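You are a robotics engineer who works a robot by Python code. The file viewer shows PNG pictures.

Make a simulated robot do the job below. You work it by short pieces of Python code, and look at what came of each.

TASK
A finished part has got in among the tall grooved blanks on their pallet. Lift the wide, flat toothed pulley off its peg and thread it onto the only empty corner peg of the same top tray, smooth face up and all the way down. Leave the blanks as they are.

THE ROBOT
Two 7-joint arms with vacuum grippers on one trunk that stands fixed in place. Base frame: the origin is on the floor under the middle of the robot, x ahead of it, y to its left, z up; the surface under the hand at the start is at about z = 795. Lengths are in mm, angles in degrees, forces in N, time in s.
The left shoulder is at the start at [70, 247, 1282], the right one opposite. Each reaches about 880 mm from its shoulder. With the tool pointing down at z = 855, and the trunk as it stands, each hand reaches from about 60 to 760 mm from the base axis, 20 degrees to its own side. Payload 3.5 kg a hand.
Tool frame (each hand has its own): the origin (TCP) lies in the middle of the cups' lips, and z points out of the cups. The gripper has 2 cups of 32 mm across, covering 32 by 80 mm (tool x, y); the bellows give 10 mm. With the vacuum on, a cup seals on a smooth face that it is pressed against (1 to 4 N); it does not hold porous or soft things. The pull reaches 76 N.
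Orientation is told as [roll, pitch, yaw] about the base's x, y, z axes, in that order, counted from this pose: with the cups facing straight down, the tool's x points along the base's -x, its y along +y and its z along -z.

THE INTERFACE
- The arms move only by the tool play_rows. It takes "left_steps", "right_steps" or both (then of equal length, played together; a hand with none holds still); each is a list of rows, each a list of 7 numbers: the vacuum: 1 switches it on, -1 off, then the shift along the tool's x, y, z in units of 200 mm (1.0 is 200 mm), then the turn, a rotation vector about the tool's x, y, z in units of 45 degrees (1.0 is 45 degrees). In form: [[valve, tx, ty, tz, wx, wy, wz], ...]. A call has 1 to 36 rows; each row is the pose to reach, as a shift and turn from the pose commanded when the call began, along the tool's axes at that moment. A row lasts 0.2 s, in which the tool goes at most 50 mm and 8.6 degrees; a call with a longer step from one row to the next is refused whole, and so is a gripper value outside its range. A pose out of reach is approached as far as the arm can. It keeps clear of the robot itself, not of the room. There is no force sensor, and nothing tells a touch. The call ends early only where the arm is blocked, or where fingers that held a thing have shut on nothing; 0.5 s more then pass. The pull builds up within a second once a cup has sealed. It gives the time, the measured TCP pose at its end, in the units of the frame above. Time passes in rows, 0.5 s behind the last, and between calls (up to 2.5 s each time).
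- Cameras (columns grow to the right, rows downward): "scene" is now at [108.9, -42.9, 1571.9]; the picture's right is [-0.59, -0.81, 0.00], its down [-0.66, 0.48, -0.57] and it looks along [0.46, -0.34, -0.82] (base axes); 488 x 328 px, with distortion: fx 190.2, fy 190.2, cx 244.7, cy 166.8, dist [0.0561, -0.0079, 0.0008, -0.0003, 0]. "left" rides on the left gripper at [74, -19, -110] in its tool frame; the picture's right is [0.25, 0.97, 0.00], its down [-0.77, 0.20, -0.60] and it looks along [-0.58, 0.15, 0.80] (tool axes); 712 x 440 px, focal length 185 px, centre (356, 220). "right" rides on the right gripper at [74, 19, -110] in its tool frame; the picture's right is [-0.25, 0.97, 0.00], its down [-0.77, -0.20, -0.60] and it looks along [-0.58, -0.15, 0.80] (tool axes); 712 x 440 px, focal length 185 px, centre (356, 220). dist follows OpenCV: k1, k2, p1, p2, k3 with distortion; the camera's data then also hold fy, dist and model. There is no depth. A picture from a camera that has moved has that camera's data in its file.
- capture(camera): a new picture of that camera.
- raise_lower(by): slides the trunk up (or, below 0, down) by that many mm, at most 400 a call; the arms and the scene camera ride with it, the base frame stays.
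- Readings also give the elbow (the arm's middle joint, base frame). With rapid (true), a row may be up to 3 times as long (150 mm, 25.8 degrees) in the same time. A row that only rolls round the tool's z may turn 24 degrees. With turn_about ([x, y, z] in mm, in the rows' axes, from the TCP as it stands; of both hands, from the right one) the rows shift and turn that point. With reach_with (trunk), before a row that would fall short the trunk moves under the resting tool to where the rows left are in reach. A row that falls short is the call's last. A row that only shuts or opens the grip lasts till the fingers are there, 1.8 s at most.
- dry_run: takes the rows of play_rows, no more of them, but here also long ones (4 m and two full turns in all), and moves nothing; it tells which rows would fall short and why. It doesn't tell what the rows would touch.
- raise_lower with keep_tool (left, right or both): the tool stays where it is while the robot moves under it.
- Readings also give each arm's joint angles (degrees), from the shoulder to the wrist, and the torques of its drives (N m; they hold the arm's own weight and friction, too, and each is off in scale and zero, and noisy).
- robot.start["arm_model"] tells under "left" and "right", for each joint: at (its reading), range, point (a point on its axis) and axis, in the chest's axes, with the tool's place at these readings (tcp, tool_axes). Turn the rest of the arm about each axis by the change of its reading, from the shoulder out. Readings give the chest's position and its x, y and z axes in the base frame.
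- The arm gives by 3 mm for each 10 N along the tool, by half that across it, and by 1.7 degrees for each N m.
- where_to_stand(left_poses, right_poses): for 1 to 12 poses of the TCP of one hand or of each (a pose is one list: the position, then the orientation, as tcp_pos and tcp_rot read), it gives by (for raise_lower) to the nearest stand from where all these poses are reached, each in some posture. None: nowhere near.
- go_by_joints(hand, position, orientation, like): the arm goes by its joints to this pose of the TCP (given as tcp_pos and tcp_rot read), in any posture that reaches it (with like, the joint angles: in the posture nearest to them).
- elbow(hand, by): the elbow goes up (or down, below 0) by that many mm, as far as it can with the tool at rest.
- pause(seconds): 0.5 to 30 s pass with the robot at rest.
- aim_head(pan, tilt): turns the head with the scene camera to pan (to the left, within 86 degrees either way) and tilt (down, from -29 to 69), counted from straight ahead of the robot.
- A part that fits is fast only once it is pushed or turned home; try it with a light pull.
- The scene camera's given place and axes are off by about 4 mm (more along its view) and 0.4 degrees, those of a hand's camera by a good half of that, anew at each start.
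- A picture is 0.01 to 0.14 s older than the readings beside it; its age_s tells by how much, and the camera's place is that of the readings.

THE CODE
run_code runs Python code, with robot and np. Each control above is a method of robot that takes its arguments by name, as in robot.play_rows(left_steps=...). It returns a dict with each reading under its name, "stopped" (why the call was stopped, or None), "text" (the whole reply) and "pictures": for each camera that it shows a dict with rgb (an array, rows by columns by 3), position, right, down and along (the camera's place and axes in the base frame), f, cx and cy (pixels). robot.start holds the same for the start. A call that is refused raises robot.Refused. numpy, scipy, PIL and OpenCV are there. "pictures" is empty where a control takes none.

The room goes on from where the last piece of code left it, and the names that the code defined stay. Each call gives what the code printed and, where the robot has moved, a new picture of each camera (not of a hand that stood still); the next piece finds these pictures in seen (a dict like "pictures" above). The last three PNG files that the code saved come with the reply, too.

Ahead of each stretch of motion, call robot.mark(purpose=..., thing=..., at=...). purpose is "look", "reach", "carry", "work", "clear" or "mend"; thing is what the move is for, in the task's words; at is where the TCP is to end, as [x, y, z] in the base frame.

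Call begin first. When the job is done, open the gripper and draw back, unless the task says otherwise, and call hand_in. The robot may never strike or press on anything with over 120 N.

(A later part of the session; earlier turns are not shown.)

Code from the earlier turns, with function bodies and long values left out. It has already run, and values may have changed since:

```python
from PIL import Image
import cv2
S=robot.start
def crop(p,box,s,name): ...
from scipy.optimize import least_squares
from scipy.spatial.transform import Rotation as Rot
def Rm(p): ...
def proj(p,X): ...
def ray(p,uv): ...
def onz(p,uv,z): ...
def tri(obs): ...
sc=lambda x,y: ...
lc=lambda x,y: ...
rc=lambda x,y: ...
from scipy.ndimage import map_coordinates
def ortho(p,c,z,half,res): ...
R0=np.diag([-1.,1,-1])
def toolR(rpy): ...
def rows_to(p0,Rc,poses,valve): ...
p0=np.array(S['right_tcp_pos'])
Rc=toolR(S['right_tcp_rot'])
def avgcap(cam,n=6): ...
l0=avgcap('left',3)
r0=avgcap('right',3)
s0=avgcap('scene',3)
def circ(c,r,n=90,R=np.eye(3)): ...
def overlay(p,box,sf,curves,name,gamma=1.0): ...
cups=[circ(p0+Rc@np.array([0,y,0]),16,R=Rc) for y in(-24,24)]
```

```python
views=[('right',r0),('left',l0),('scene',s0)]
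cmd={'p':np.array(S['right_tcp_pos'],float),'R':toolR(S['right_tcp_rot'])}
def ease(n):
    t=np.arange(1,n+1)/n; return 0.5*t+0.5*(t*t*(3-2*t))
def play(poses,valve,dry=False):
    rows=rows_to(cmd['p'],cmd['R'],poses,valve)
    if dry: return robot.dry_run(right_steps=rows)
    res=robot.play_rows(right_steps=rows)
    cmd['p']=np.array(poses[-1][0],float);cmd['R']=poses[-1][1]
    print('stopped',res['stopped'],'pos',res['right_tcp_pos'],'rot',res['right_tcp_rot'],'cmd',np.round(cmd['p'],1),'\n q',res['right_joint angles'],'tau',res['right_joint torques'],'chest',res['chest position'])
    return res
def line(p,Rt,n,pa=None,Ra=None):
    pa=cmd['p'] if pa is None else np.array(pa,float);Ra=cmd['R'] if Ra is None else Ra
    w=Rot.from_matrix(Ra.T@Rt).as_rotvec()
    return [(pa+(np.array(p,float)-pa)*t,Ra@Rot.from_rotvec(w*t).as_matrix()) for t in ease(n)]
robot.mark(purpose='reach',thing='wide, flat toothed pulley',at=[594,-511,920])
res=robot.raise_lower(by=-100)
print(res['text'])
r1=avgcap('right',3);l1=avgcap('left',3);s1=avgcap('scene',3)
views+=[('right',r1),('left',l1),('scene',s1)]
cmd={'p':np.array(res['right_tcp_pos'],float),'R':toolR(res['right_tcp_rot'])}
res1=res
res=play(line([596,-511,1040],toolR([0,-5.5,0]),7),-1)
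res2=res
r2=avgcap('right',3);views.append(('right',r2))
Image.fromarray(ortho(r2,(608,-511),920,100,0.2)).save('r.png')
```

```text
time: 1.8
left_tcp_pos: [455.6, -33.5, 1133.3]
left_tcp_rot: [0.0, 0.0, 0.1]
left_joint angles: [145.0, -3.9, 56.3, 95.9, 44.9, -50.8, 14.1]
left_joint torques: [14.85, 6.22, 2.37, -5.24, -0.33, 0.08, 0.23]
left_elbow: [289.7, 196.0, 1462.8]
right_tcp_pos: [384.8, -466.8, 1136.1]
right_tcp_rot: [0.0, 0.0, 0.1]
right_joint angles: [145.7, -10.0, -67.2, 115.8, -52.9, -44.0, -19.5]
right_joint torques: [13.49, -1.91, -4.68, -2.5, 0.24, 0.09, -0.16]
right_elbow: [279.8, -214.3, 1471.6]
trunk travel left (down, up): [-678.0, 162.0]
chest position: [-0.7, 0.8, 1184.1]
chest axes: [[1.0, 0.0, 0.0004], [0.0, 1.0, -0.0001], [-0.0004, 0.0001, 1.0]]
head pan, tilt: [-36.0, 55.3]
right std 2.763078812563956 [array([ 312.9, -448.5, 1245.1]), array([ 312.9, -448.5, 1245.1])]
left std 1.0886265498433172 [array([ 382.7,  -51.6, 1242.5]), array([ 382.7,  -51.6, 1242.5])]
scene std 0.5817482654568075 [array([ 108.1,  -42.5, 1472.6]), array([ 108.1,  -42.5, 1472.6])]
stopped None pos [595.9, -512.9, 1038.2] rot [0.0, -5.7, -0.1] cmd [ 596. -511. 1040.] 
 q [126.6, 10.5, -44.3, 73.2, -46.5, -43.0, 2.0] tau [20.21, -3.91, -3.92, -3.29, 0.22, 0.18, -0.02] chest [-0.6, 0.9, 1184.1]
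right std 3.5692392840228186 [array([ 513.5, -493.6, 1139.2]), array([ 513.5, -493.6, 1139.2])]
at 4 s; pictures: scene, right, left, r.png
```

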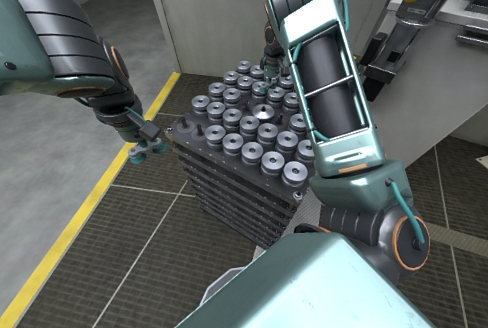

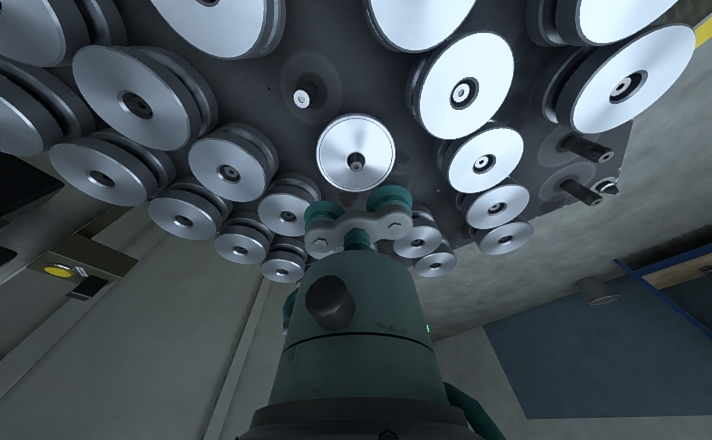

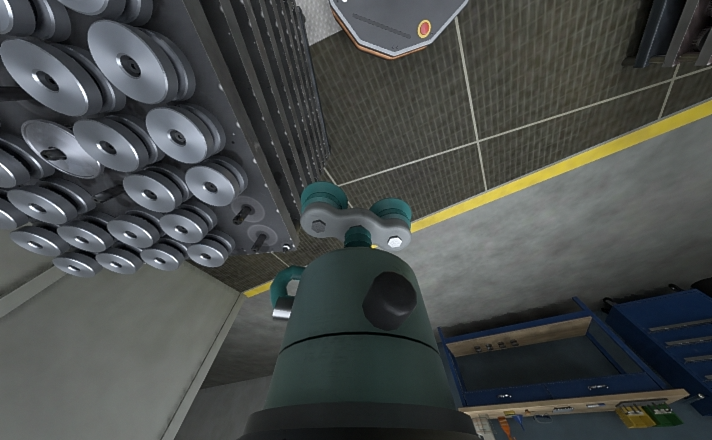

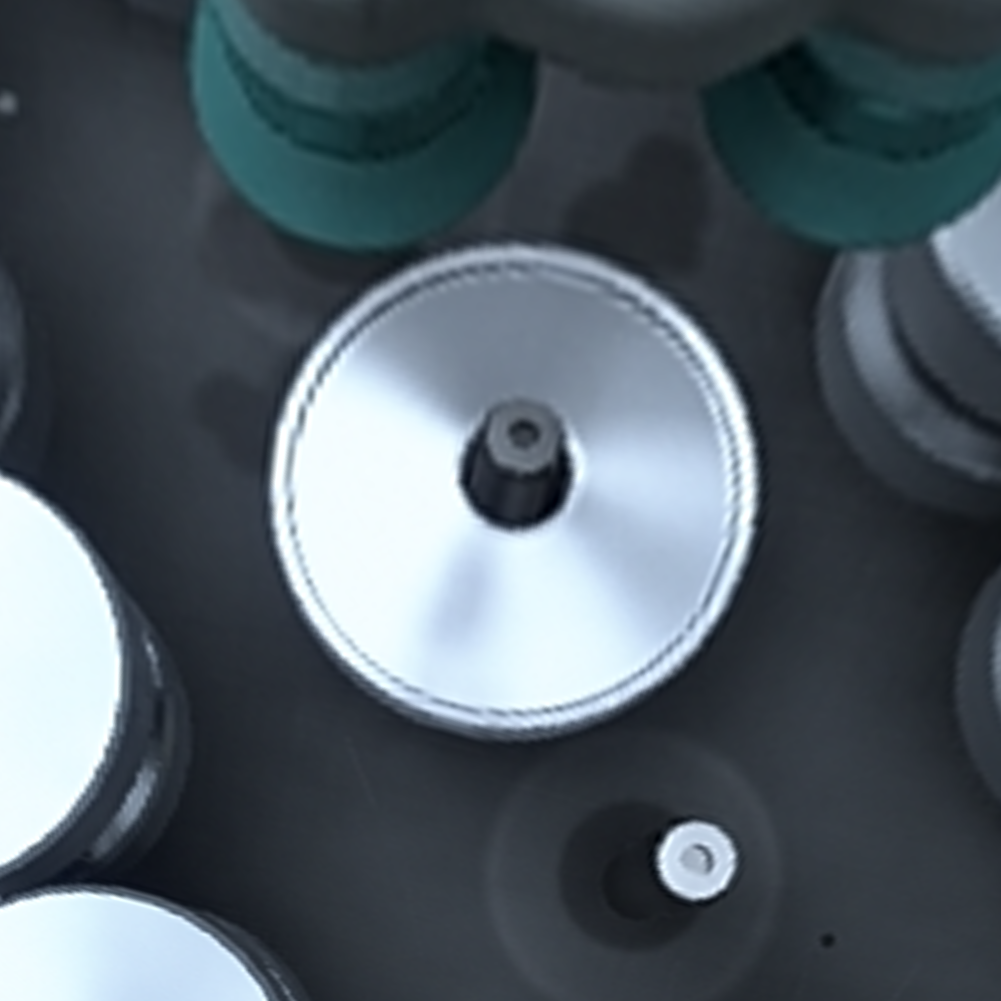

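```python
O=np.array([753.5,-201.5]);A=np.array([-77.3,-30.9]);B=np.array([43.7,-109.0])
def grid(i,j): return O+i*B+j*A
ids=[(0,0),(0,1),(0,2),(0,3),(0,4),(0,5),(1,1),(1,2),(1,3),(1,4),(1,5),(1,6),(2,3),(2,4),(2,5),(2,6),(3,3),(3,4),(3,5),(3,6)]
def montage(p,ids,z,name,half=16,res=0.16,cols=5,g=grid,gamma=0.7):
    tiles=[]
    for i,j in ids:
        t=ortho(p,g(i,j),z,half,res); t=(255*(t/255.)**gamma).astype(np.uint8).copy()
        cv2.putText(t,f'{i},{j}',(2,14),0,0.5,(255,255,0),1)
        n=t.shape[0]//2; cv2.drawMarker(t,(n,n),(255,0,0),0,8,1)
        tiles.append(t[:2*n,:2*n])
    while len(tiles)%cols: tiles.append(0*tiles[0])
    Image.fromarray(np.vstack([np.hstack(tiles[k:k+cols]) for k in range(0,len(tiles),cols)])).save(name)
montage(r0,ids,940,'a.png');montage(r1,ids,940,'b.png');montage(r2,ids,940,'c.png')
```

```text
at 4 s; pictures: a.png, b.png, c.png
```

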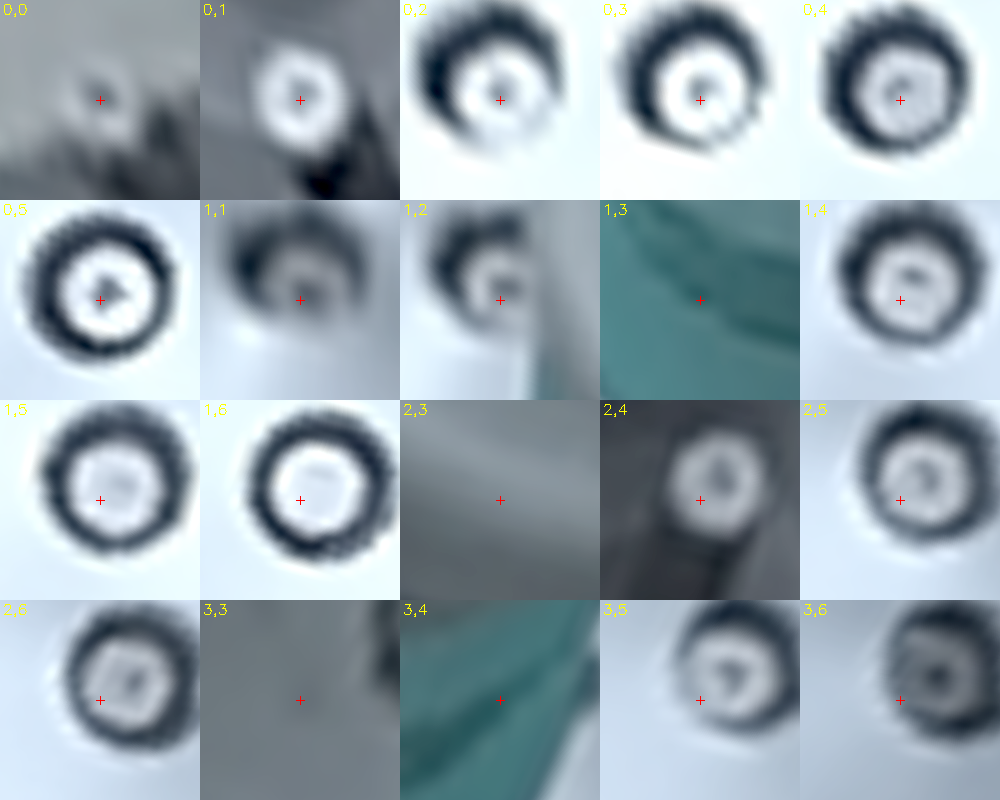

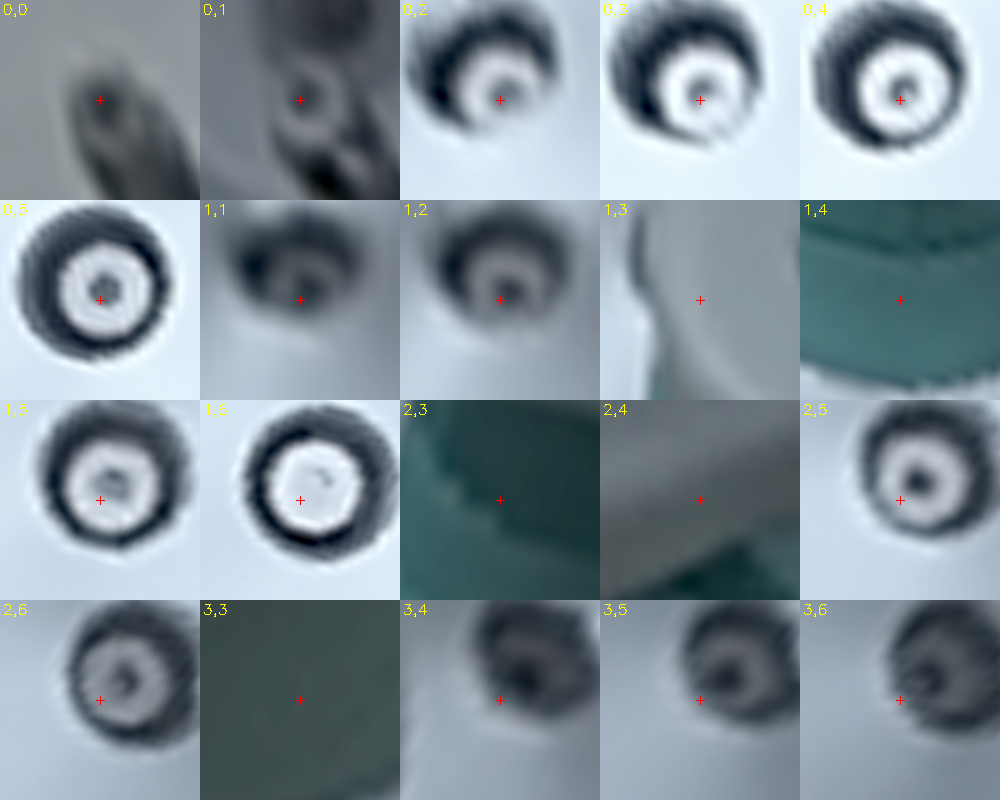

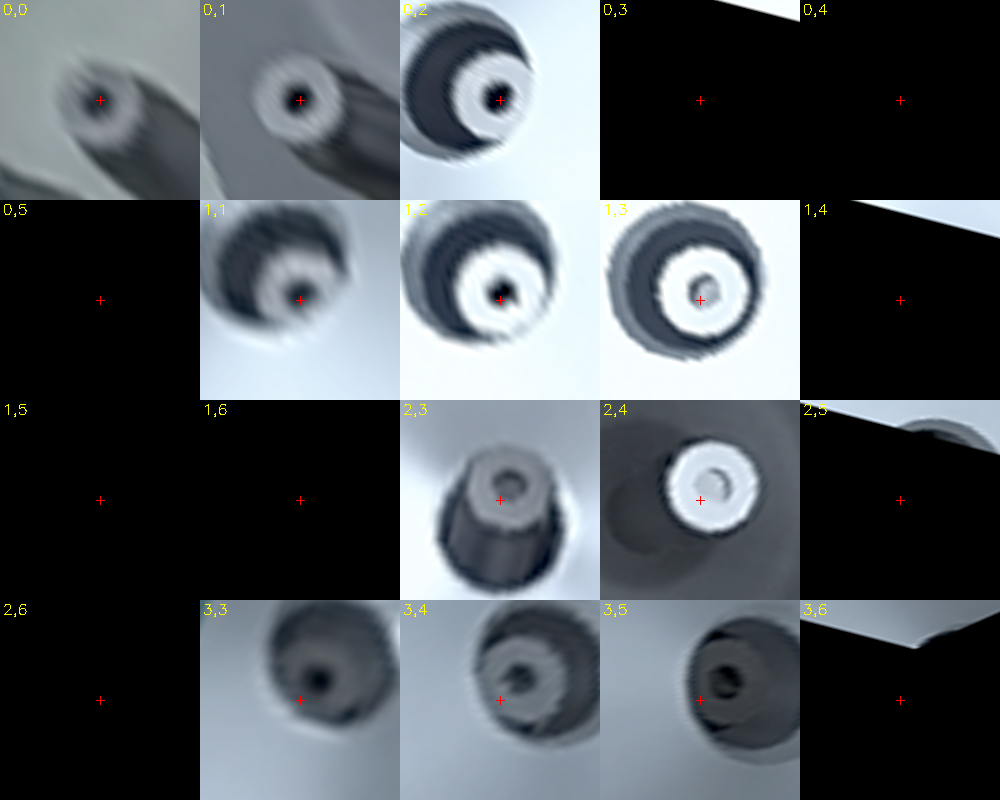

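```python
montage(l0,ids,940,'a.png');montage(l1,ids,940,'b.png')
Image.fromarray(ortho(r2,(611.5,-513.6),924,25,0.05)).save('c.png')
```

```text
at 4 s; pictures: a.png, b.png, c.png
```

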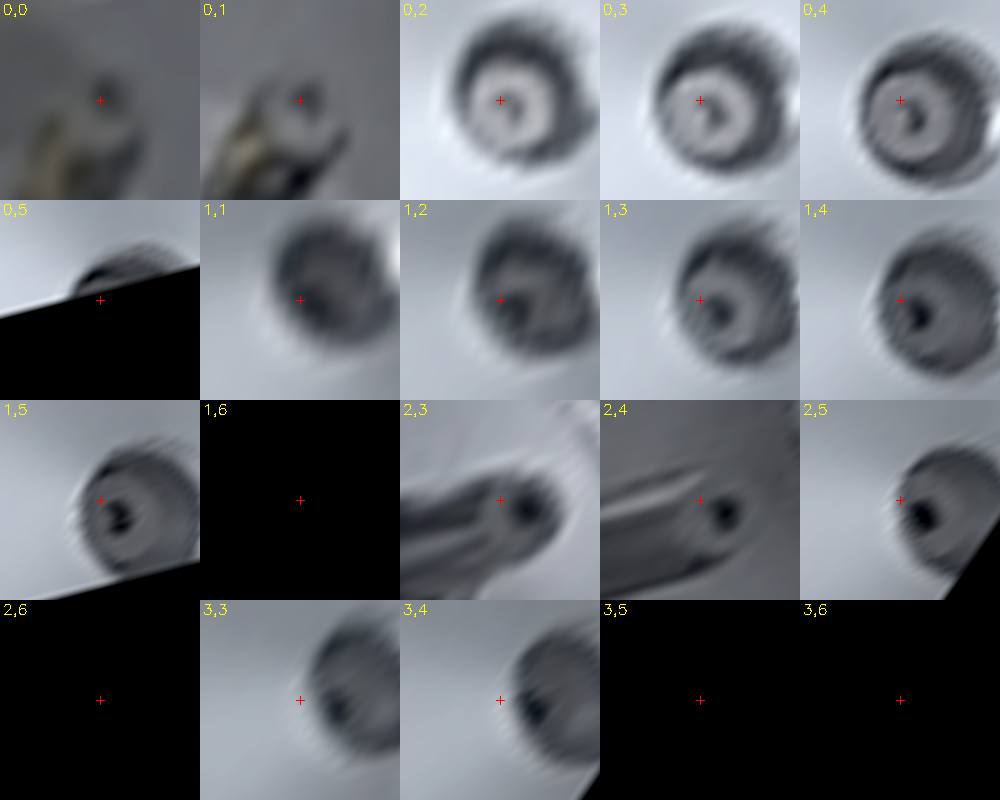

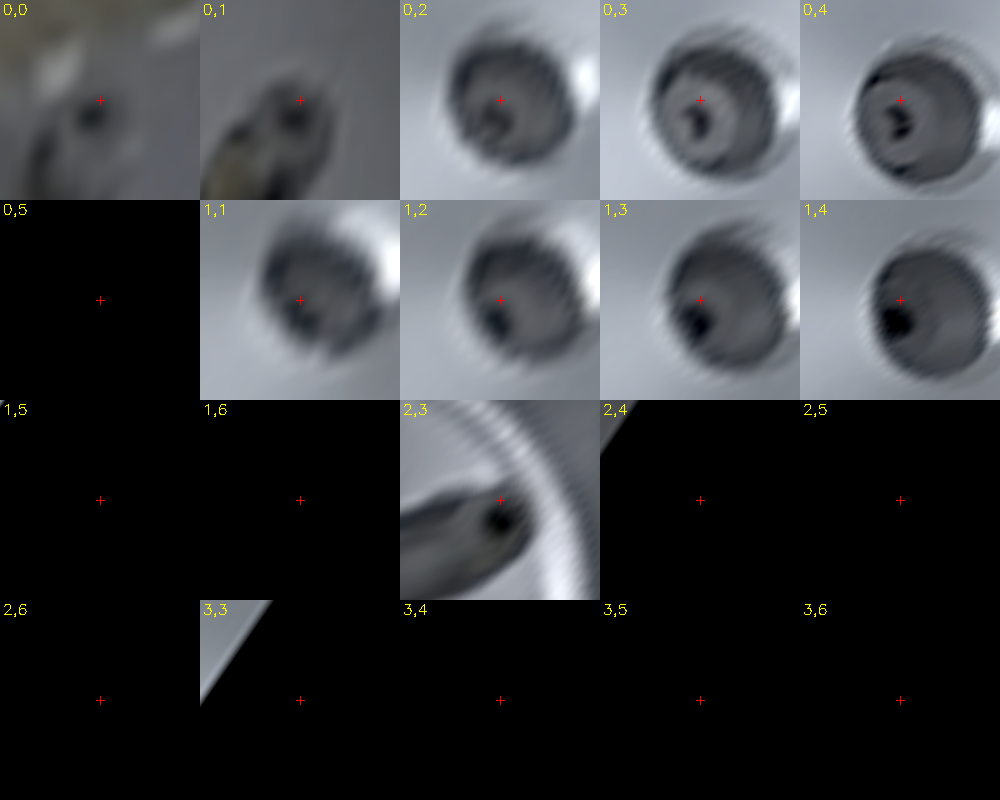

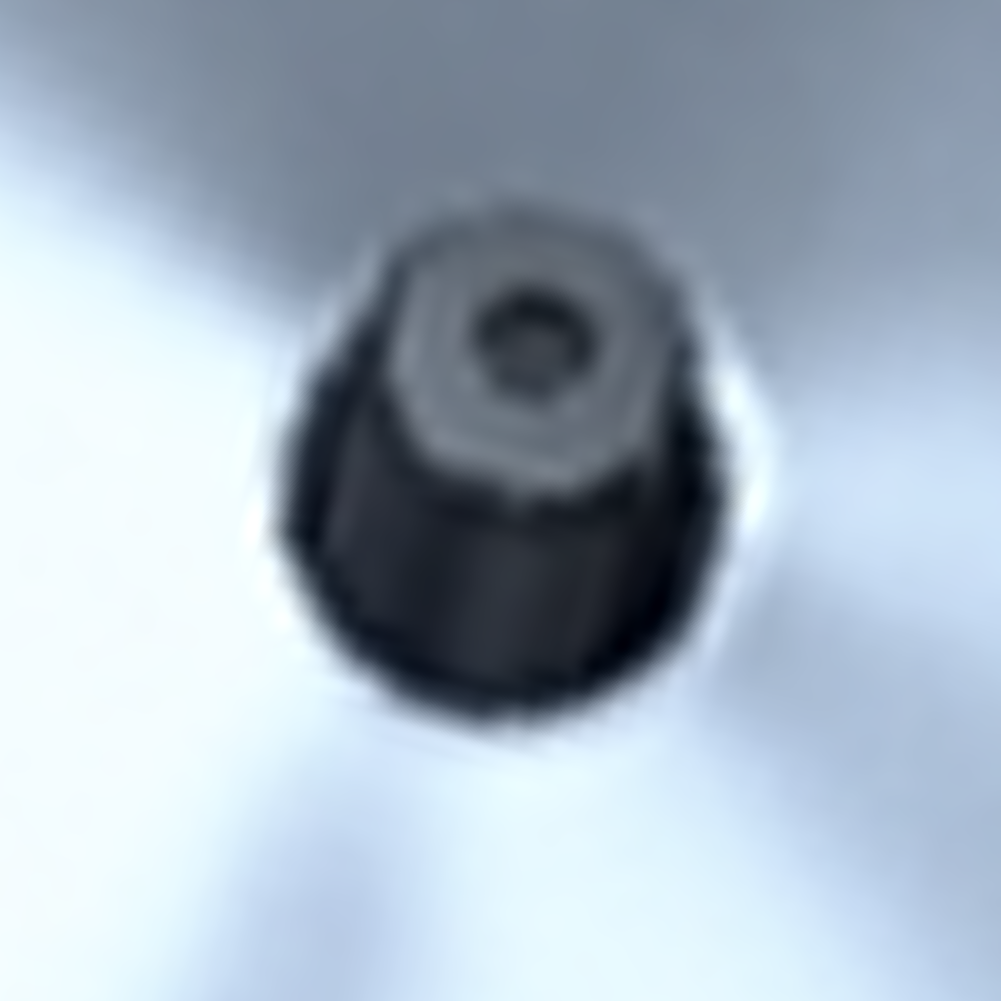

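```python
def from_montage(p,lst,ids=ids,z=940,g=grid,res=0.16,n=100,cols=5):
    out=[]
    for x,y in lst:
        k=int(y//(2*n))*cols+int(x//(2*n)); i,j=ids[k]
        dx=x%(2*n)-n; dy=y%(2*n)-n; c=g(i,j)
        out.append(((i,j),proj(p,[c[0]-dy*res,c[1]-dx*res,z])[0]))
    return out
OBS=[
('right',r0,from_montage(r0,[(101,97),(300,96),(502,93),(703,91),(904,89),(106,292),(305,286),(507,285),(912,285),(115,486),(317,485),(718,482),(923,481),(127,683),(731,675),(935,677)])),
('right',r1,from_montage(r1,[(103,102),(304,97),(503,94),(703,91),(903,89),(105,289),(308,291),(509,290),(112,486),(315,485),(919,481),(122,681),(526,678),(724,679),(924,681)])),
('right',r2,from_montage(r2,[(98,103),(299,100),(499,97),(301,294),(502,292),(703,290),(510,484),(712,485),(319,681),(521,679),(725,681)])),
('left',l0,from_montage(l0,[(105,97),(306,101),(509,107),(710,112),(911,117),(513,308),(715,313),(916,315),(118,517),(524,510),(724,513),(923,516),(337,707),(536,710)])),
('left',l1,from_montage(l1,[(90,117),(292,118),(492,122),(694,122),(897,122),(695,323),(897,323),(499,521)])),
]
def corr(p,d):
    q=dict(p);R=Rm(p)
    U,_,Vt=np.linalg.svd(R);R=U@Vt
    q['position']=p['position']+R.T@d[:3]
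    R2=Rot.from_rotvec(d[3:6],degrees=True).as_matrix()@R
    q['right'],q['down'],q['along']=R2;return q
def G(x,i,j):
    th=np.radians(x[3]);a=np.array([-np.cos(th),-np.sin(th),0]);b=np.array([np.sin(th),-np.cos(th),0])
    return x[:3]+j*x[4]*a+i*x[5]*b
def bundle(OBS):
    def cams(x):
        return [corr(p,x[6:12]*(c=='right')+x[12:18]*(c=='left')+x[18+6*k:24+6*k]) for k,(c,p,o) in enumerate(OBS)]
    def f(x):
        rr=[]
        for q,(c,p,o) in zip(cams(x),OBS):
            rr.append(((proj(q,[G(x,*ij) for ij,_ in o])-np.array([uv for _,uv in o]))/0.15).ravel())
        rr.append(x[6:18]/np.tile([1.8]*3+[.2]*3,2)); rr.append(x[18:]/np.tile([.6]*3+[.1]*3,len(OBS)))
        return np.concatenate(rr)
    x0=np.r_[753.5,-201.5,940,21.8,83.2,118,np.zeros(12+6*len(OBS))]
    so=least_squares(f,x0,loss='soft_l1');sd=np.sqrt(np.diag(np.linalg.inv(so.jac.T@so.jac)))
    print('grid',so.x[:6].round(2),sd[:6].round(2),'rms',np.sqrt(np.mean(so.fun**2)));print(so.x[6:].reshape(-1,6).round(2))
    return so.x,cams(so.x)
X,C=bundle(OBS)
print('pulley peg',G(X,2,3),'corner',G(X,0,0))
def edges(p,c,r,angs,w=3,sign=-1,R=np.eye(3)):
    g=p['rgb'].astype(float).mean(2);out=[]
    t=np.arange(-w,w+.01,.1)
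    for a in np.radians(angs):
        d=R@np.array([np.cos(a),np.sin(a),0]);uv=proj(p,np.array(c)+np.outer(r+t,d))
        v=map_coordinates(g,[uv[:,1]-.5,uv[:,0]-.5],order=3,mode='nearest');dv=sign*np.gradient(v);k=np.argmax(dv)
        if 0<k<len(t)-1: out.append(uv[k])
    return np.array(out)
def fitcirc(obs,x0):
    def f(x):
        return np.concatenate([[np.linalg.norm(onz(p,uv,x[2])[:2]-x[:2])-x[3] for uv in E] for p,E in obs])
    so=least_squares(f,x0,loss='soft_l1',f_scale=.3);print(so.x.round(2),'rms',np.sqrt(np.mean(so.fun**2)).round(2),len(so.fun));return so.x
pc=G(X,2,3)
for z in (917,):
    c=[pc[0],pc[1],z]
    rim=fitcirc([(C[2],edges(C[2],c,49.5,np.arange(-130,131,5))),(C[3],edges(C[3],c,49.5,np.arange(-170,40,5))),(C[4],edges(C[4],c,49.5,np.arange(-160,30,5)))],c+[49.5])
c=[pc[0],pc[1],924]
bore=fitcirc([(C[2],edges(C[2],c,11,np.arange(60,280,10))),(C[3],edges(C[3],c,11,np.arange(20,210,10))),(C[4],edges(C[4],c,11,np.arange(20,210,10)))],c+[11])
cv=[circ(rim[:3],rim[3]),circ(bore[:3],bore[3],40),circ(rim[:3],45.5)]
overlay(C[2],(305,105,405,200),10,cv,'a.png');overlay(C[3],(80,95,170,175),11,cv,'b.png');overlay(C[4],(10,105,120,190),10,cv,'c.png')
```

```text
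grid [ 753.35 -199.79  941.32   22.06   83.32  118.58] [1.98 1.62 2.19 0.14 0.23 0.33] rms 0.6989126250735497
[[-0.43 -0.8  -1.27  0.08 -0.15 -0.03]
 [-0.28  0.81  2.48 -0.02  0.02  0.35]
 [-0.03 -0.4   0.24 -0.01 -0.02 -0.01]
 [ 0.12 -0.26 -0.59  0.05  0.    0.06]
 [-0.14  0.86  0.08 -0.01 -0.01 -0.06]
 [ 0.26 -0.2   0.36 -0.08 -0.1   0.01]
 [-0.3   0.31 -0.15  0.07  0.11  0.04]]
pulley peg [ 610.77239367 -513.46236049  941.32305518] corner [ 753.34904879 -199.78615186  941.32305518]
[ 610.91 -513.53  919.24   48.82] rms 0.38 119
[ 612.53 -516.16  921.18   11.13] rms 1.62 41
at 4 s; pictures: a.png, b.png, c.png
```

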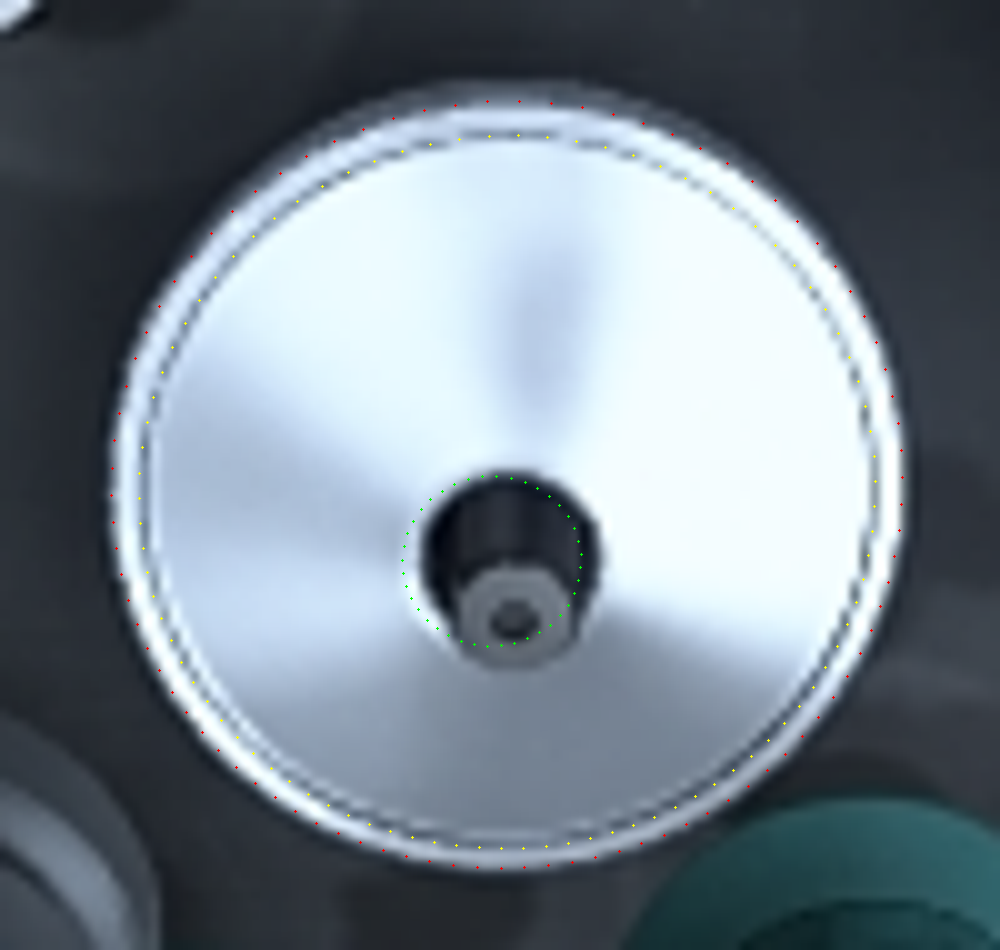

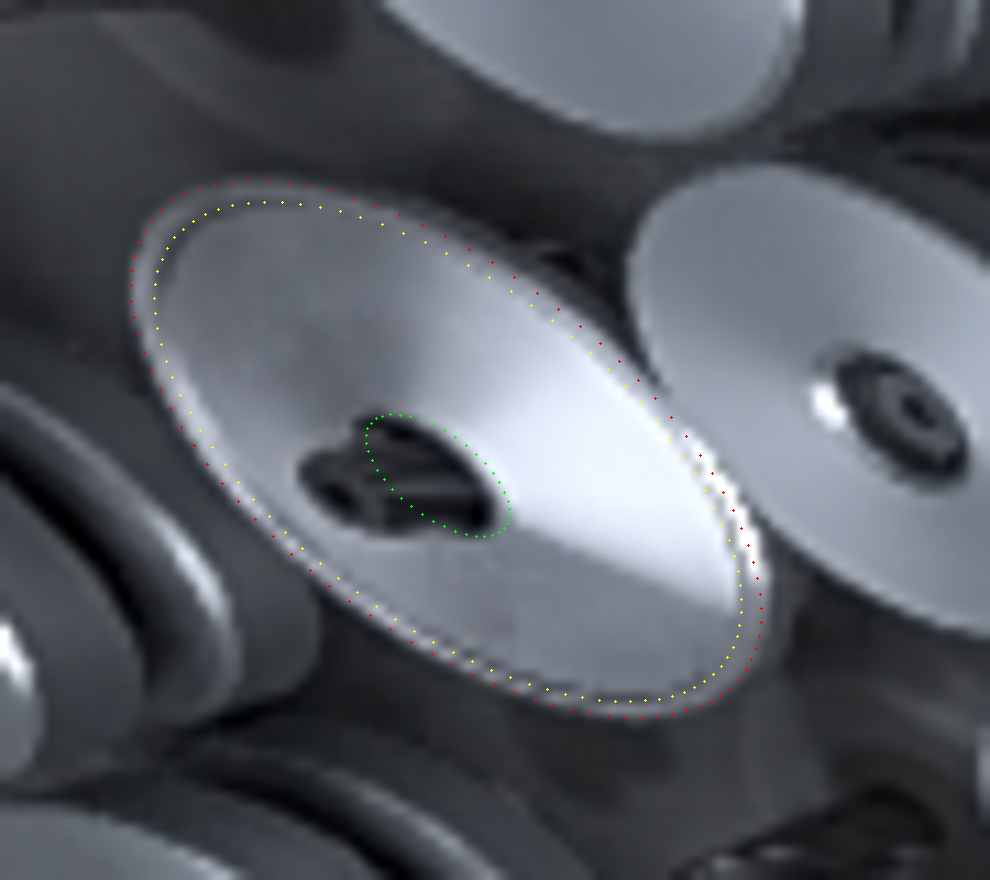

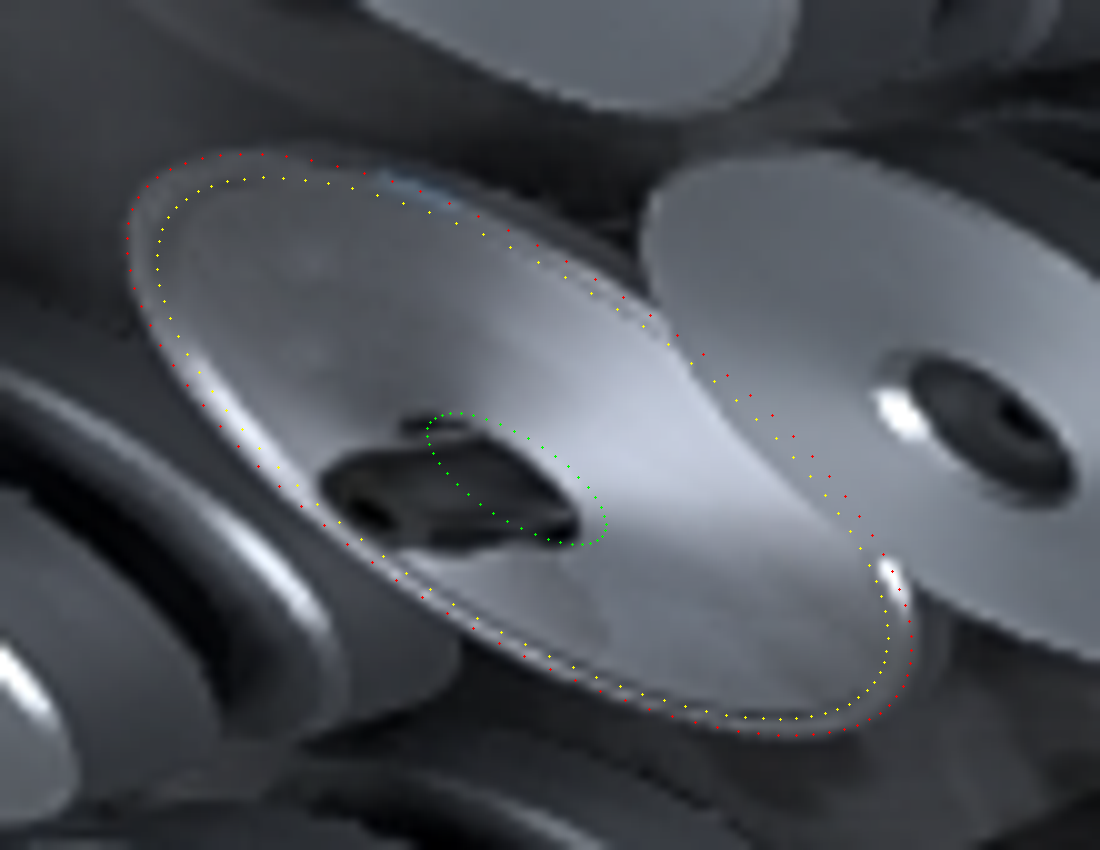

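```python
c=[pc[0],pc[1],925]
bore=fitcirc([(C[2],edges(C[2],c,11,np.arange(60,280,10),sign=1)),(C[3],edges(C[3],c,11,np.arange(20,210,10),sign=1)),(C[4],edges(C[4],c,11,np.arange(20,210,10),sign=1))],c+[11])
q=G(X,2,4)
Image.fromarray((255*(ortho(C[2],q[:2],892,45,0.1)/255.)**0.5).astype(np.uint8)).save('a.png')
q=G(X,0,0)
Image.fromarray((255*(ortho(C[2],q[:2],892,110,0.22)/255.)**0.7).astype(np.uint8)).save('b.png')
Image.fromarray((255*(ortho(C[3],q[:2],892,110,0.22)/255.)**0.7).astype(np.uint8)).save('c.png')
# camera mount in the tool frame
for p,rs in((r0,S),(r1,res1),(r2,res2)):
    Rt=toolR(rs['right_tcp_rot']);print((Rt.T@(p['position']-rs['right_tcp_pos'])).round(1),(Rm(p)@Rt).round(4).tolist())
```

```text
[ 610.52 -513.37  926.26   11.02] rms 0.36 60
[  73.1   18.8 -109.4] [[-0.2556, 0.9668, 0.0001], [-0.7707, -0.2036, -0.6036], [-0.5835, -0.1543, 0.7973]]
[  71.9   18.4 -109. ] [[-0.2566, 0.9666, 0.0013], [-0.7706, -0.2037, -0.6037], [-0.5832, -0.1558, 0.7972]]
[  72.    19.2 -108.7] [[-0.2532, 0.9674, 0.0007], [-0.7721, -0.2018, -0.6026], [-0.5828, -0.153, 0.798]]
at 4 s; pictures: a.png, b.png, c.png
```

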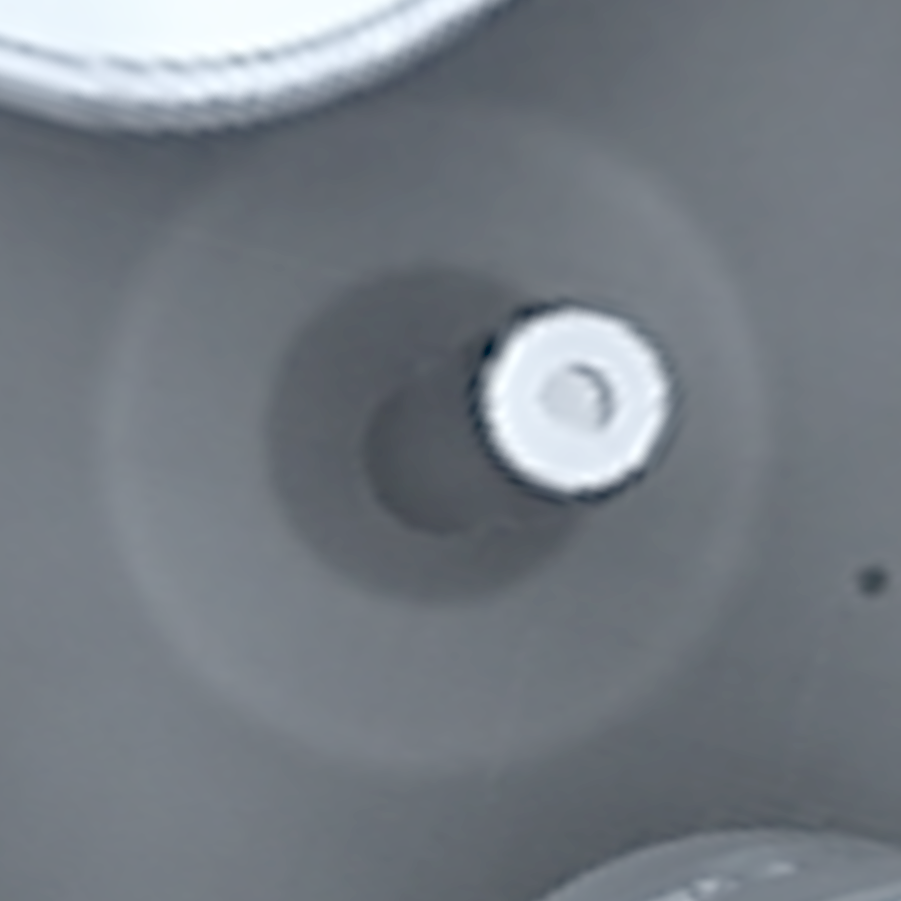

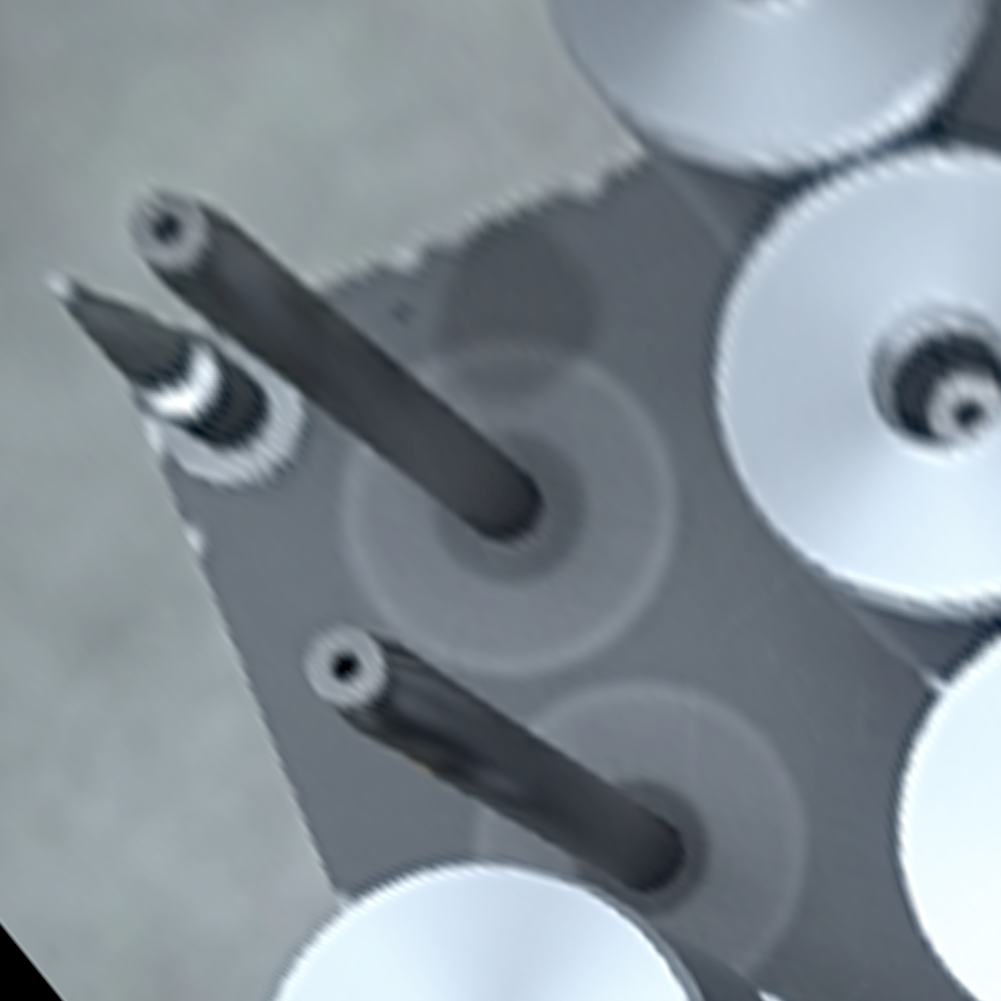

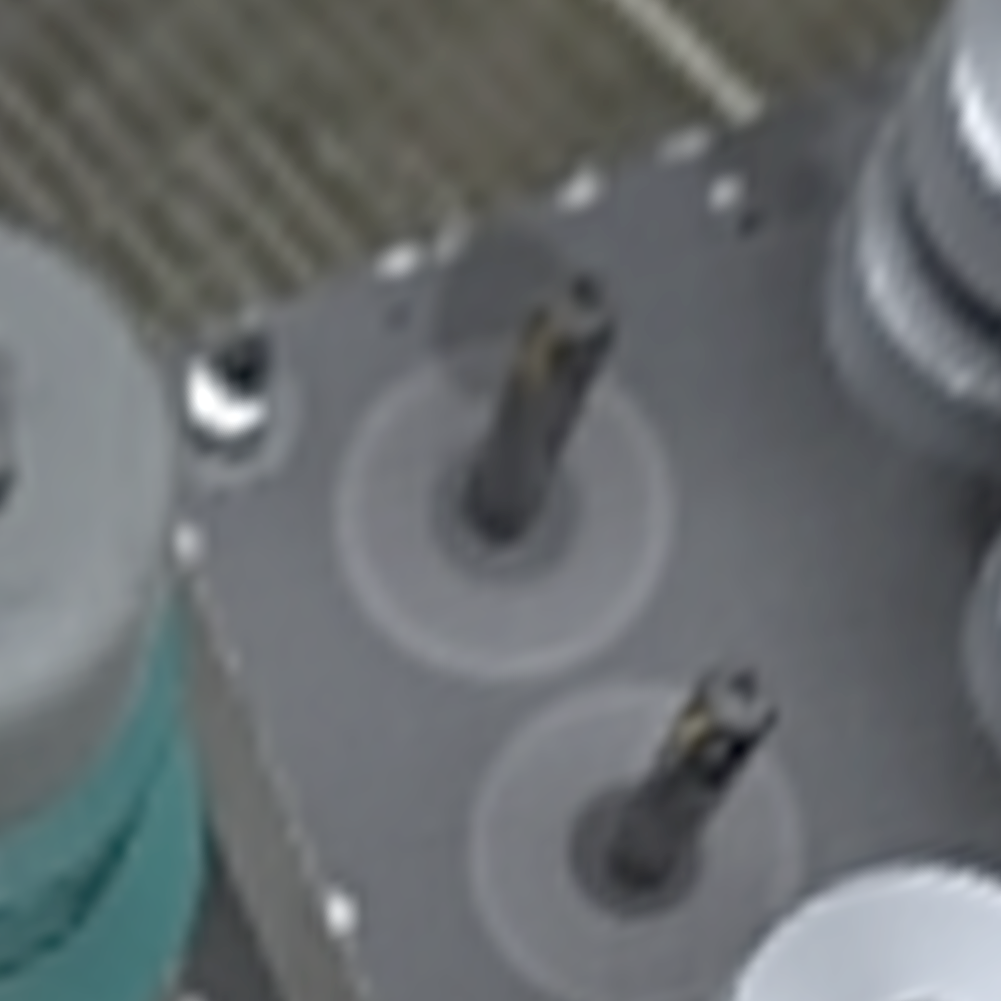

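```python
MR=np.array([[-0.2545,0.9671,0.0],[-0.7713,-0.2030,-0.6032],[-0.5833,-0.1535,0.7976]])
def toolcam(p,d=None):
    q=dict(p);q['position']=np.array([73.5,19.3,-110.]);q['right'],q['down'],q['along']=MR
    return corr(q,X[6:12] if d is None else d)
def gedges(p,c,r,angs,w=2.5):
    a=p['rgb'].astype(float); g=a[...,0]
    q=dict(p);q['rgb']=np.dstack([g]*3)
    t=np.arange(-w,w+.01,.1);out=[]
    for an in np.radians(angs):
        d=np.array([np.cos(an),np.sin(an),0]);uv=proj(p,np.array(c)+np.outer(r+t,d))
        v=map_coordinates(a@[.3,.59,.11],[uv[:,1]-.5,uv[:,0]-.5],order=3)
        dv=np.abs(np.gradient(v));k=np.argmax(dv)
        if 3<k<len(t)-4 and dv[k]>1.5: out.append(uv[k])
    return out
E=[[],[]]
for p in (r0,r1,r2):
    q=toolcam(p)
    E[0]+=gedges(q,[0,-24,0],15.7,np.arange(-75,80,4));E[1]+=gedges(q,[0,24,0],15.7,np.arange(-90,85,4))
q=toolcam(r2)
for fixr in (None,16):
    def f(x):
        rr=x[3] if fixr is None else fixr
        return np.concatenate([[np.linalg.norm(onz(q,uv,x[2])[:2]-x[:2]-[0,y])-rr for uv in e] for e,y in zip(E,(-24,24))])
    so=least_squares(f,[0,0,0,16],loss='soft_l1',f_scale=.2);print(so.x.round(2),np.sqrt(np.mean(so.fun**2)),len(so.fun))
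    if fixr is None: cupfit=so.x
overlay(q,(290,170,430,270),9,[circ(cupfit[:3]+[0,y,0],cupfit[3]) for y in(-24,24)],'r.png',0.7)
def tool_from_cam(cam):
    tc=toolcam(cam);Rt=Rm(cam).T@Rm(tc);p=cam['position']-Rt@tc['position']
    return p,Rt
def rpy(Rt): return Rot.from_matrix(Rt@R0).as_euler('xyz',degrees=True).round(2)
for c in C[:3]:
    p,Rt=tool_from_cam(c);print(p.round(1),(p+Rt@cupfit[:3]).round(1),rpy(Rt))
```

```text
[-0.66  0.24  1.17 16.48] 0.24241167891171347 211
[ 0.21  0.27  0.56 16.  ] 0.29341172372879165 211
[ 386.9 -468.6 1234. ] [ 387.5 -468.4 1232.8] [ 0.01 -0.02  0.04]
[ 386.  -467.8 1135.5] [ 386.7 -467.5 1134.4] [-0.13 -0.05  0.03]
[ 598.1 -513.3 1037.5] [ 598.8 -513.  1036.4] [ 0.02 -5.65 -0.07]
at 4 s; pictures: r.png
```

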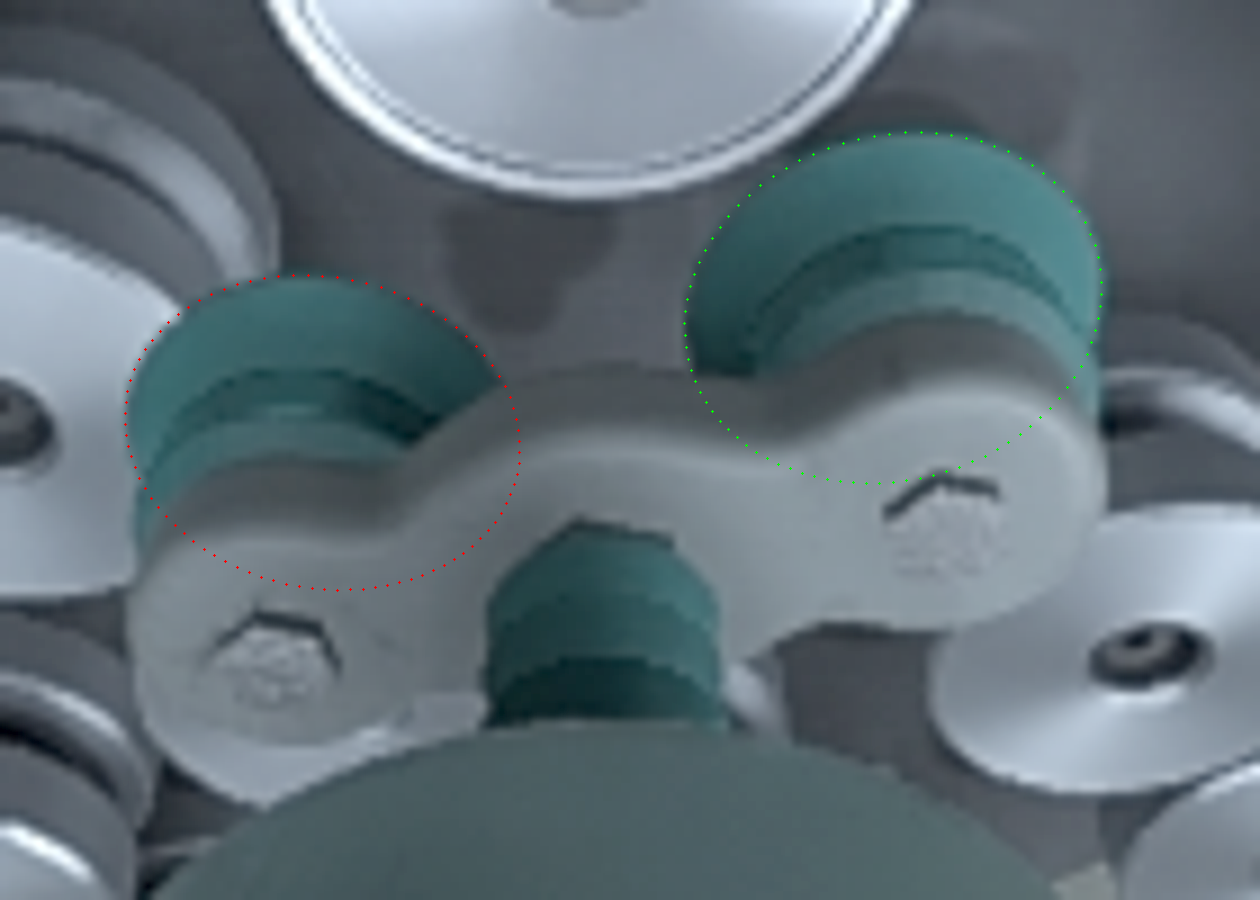

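```python
q=toolcam(r2)
def onx(p,uv,x):
    d=ray(p,uv);return p['position']+d*(x-p['position'][0])/d[0]
zz=lambda x,y:(290+x/9,170+y/9)
print('bolt tops',onx(q,zz(279,665),0),onx(q,zz(944,533),0))
def orthogrid(p,c,z,half,res,step=10,gamma=.6):
    t=(255*(ortho(p,c,z,half,res)/255.)**gamma).astype(np.uint8).copy()
    n=half/res
    for a in np.arange(-half//step*step,half+1,step):
        for b in np.arange(-half//step*step,half+1,step):
            cv2.drawMarker(t,(int(round(n+a/res)),int(round(n+b/res))),(255,0,0) if a or b else (255,255,0),0,7,1)
    return t
Image.fromarray(orthogrid(q,(0,0),-20,50,0.1)).save('a.png')
sn=avgcap('scene',6);ln=avgcap('left',4)
overlay(sn,(115,115,185,175),15,[],'b.png',0.7)
overlay(sn,(240,45,300,125),13,[],'c.png',0.7)
```

```text
bolt tops [  0.         -23.24676474 -25.87573424] [  0.          23.9207274  -25.69587365]
scene std 0.7091148123632621 [array([ 108.2,  -42.4, 1472.5]), array([ 108.2,  -42.4, 1472.5])]
left std 2.911403827693149 [array([ 382.9,  -51.6, 1242.1]), array([ 382.9,  -51.6, 1242.1])]
at 4 s; pictures: a.png, b.png, c.png
```

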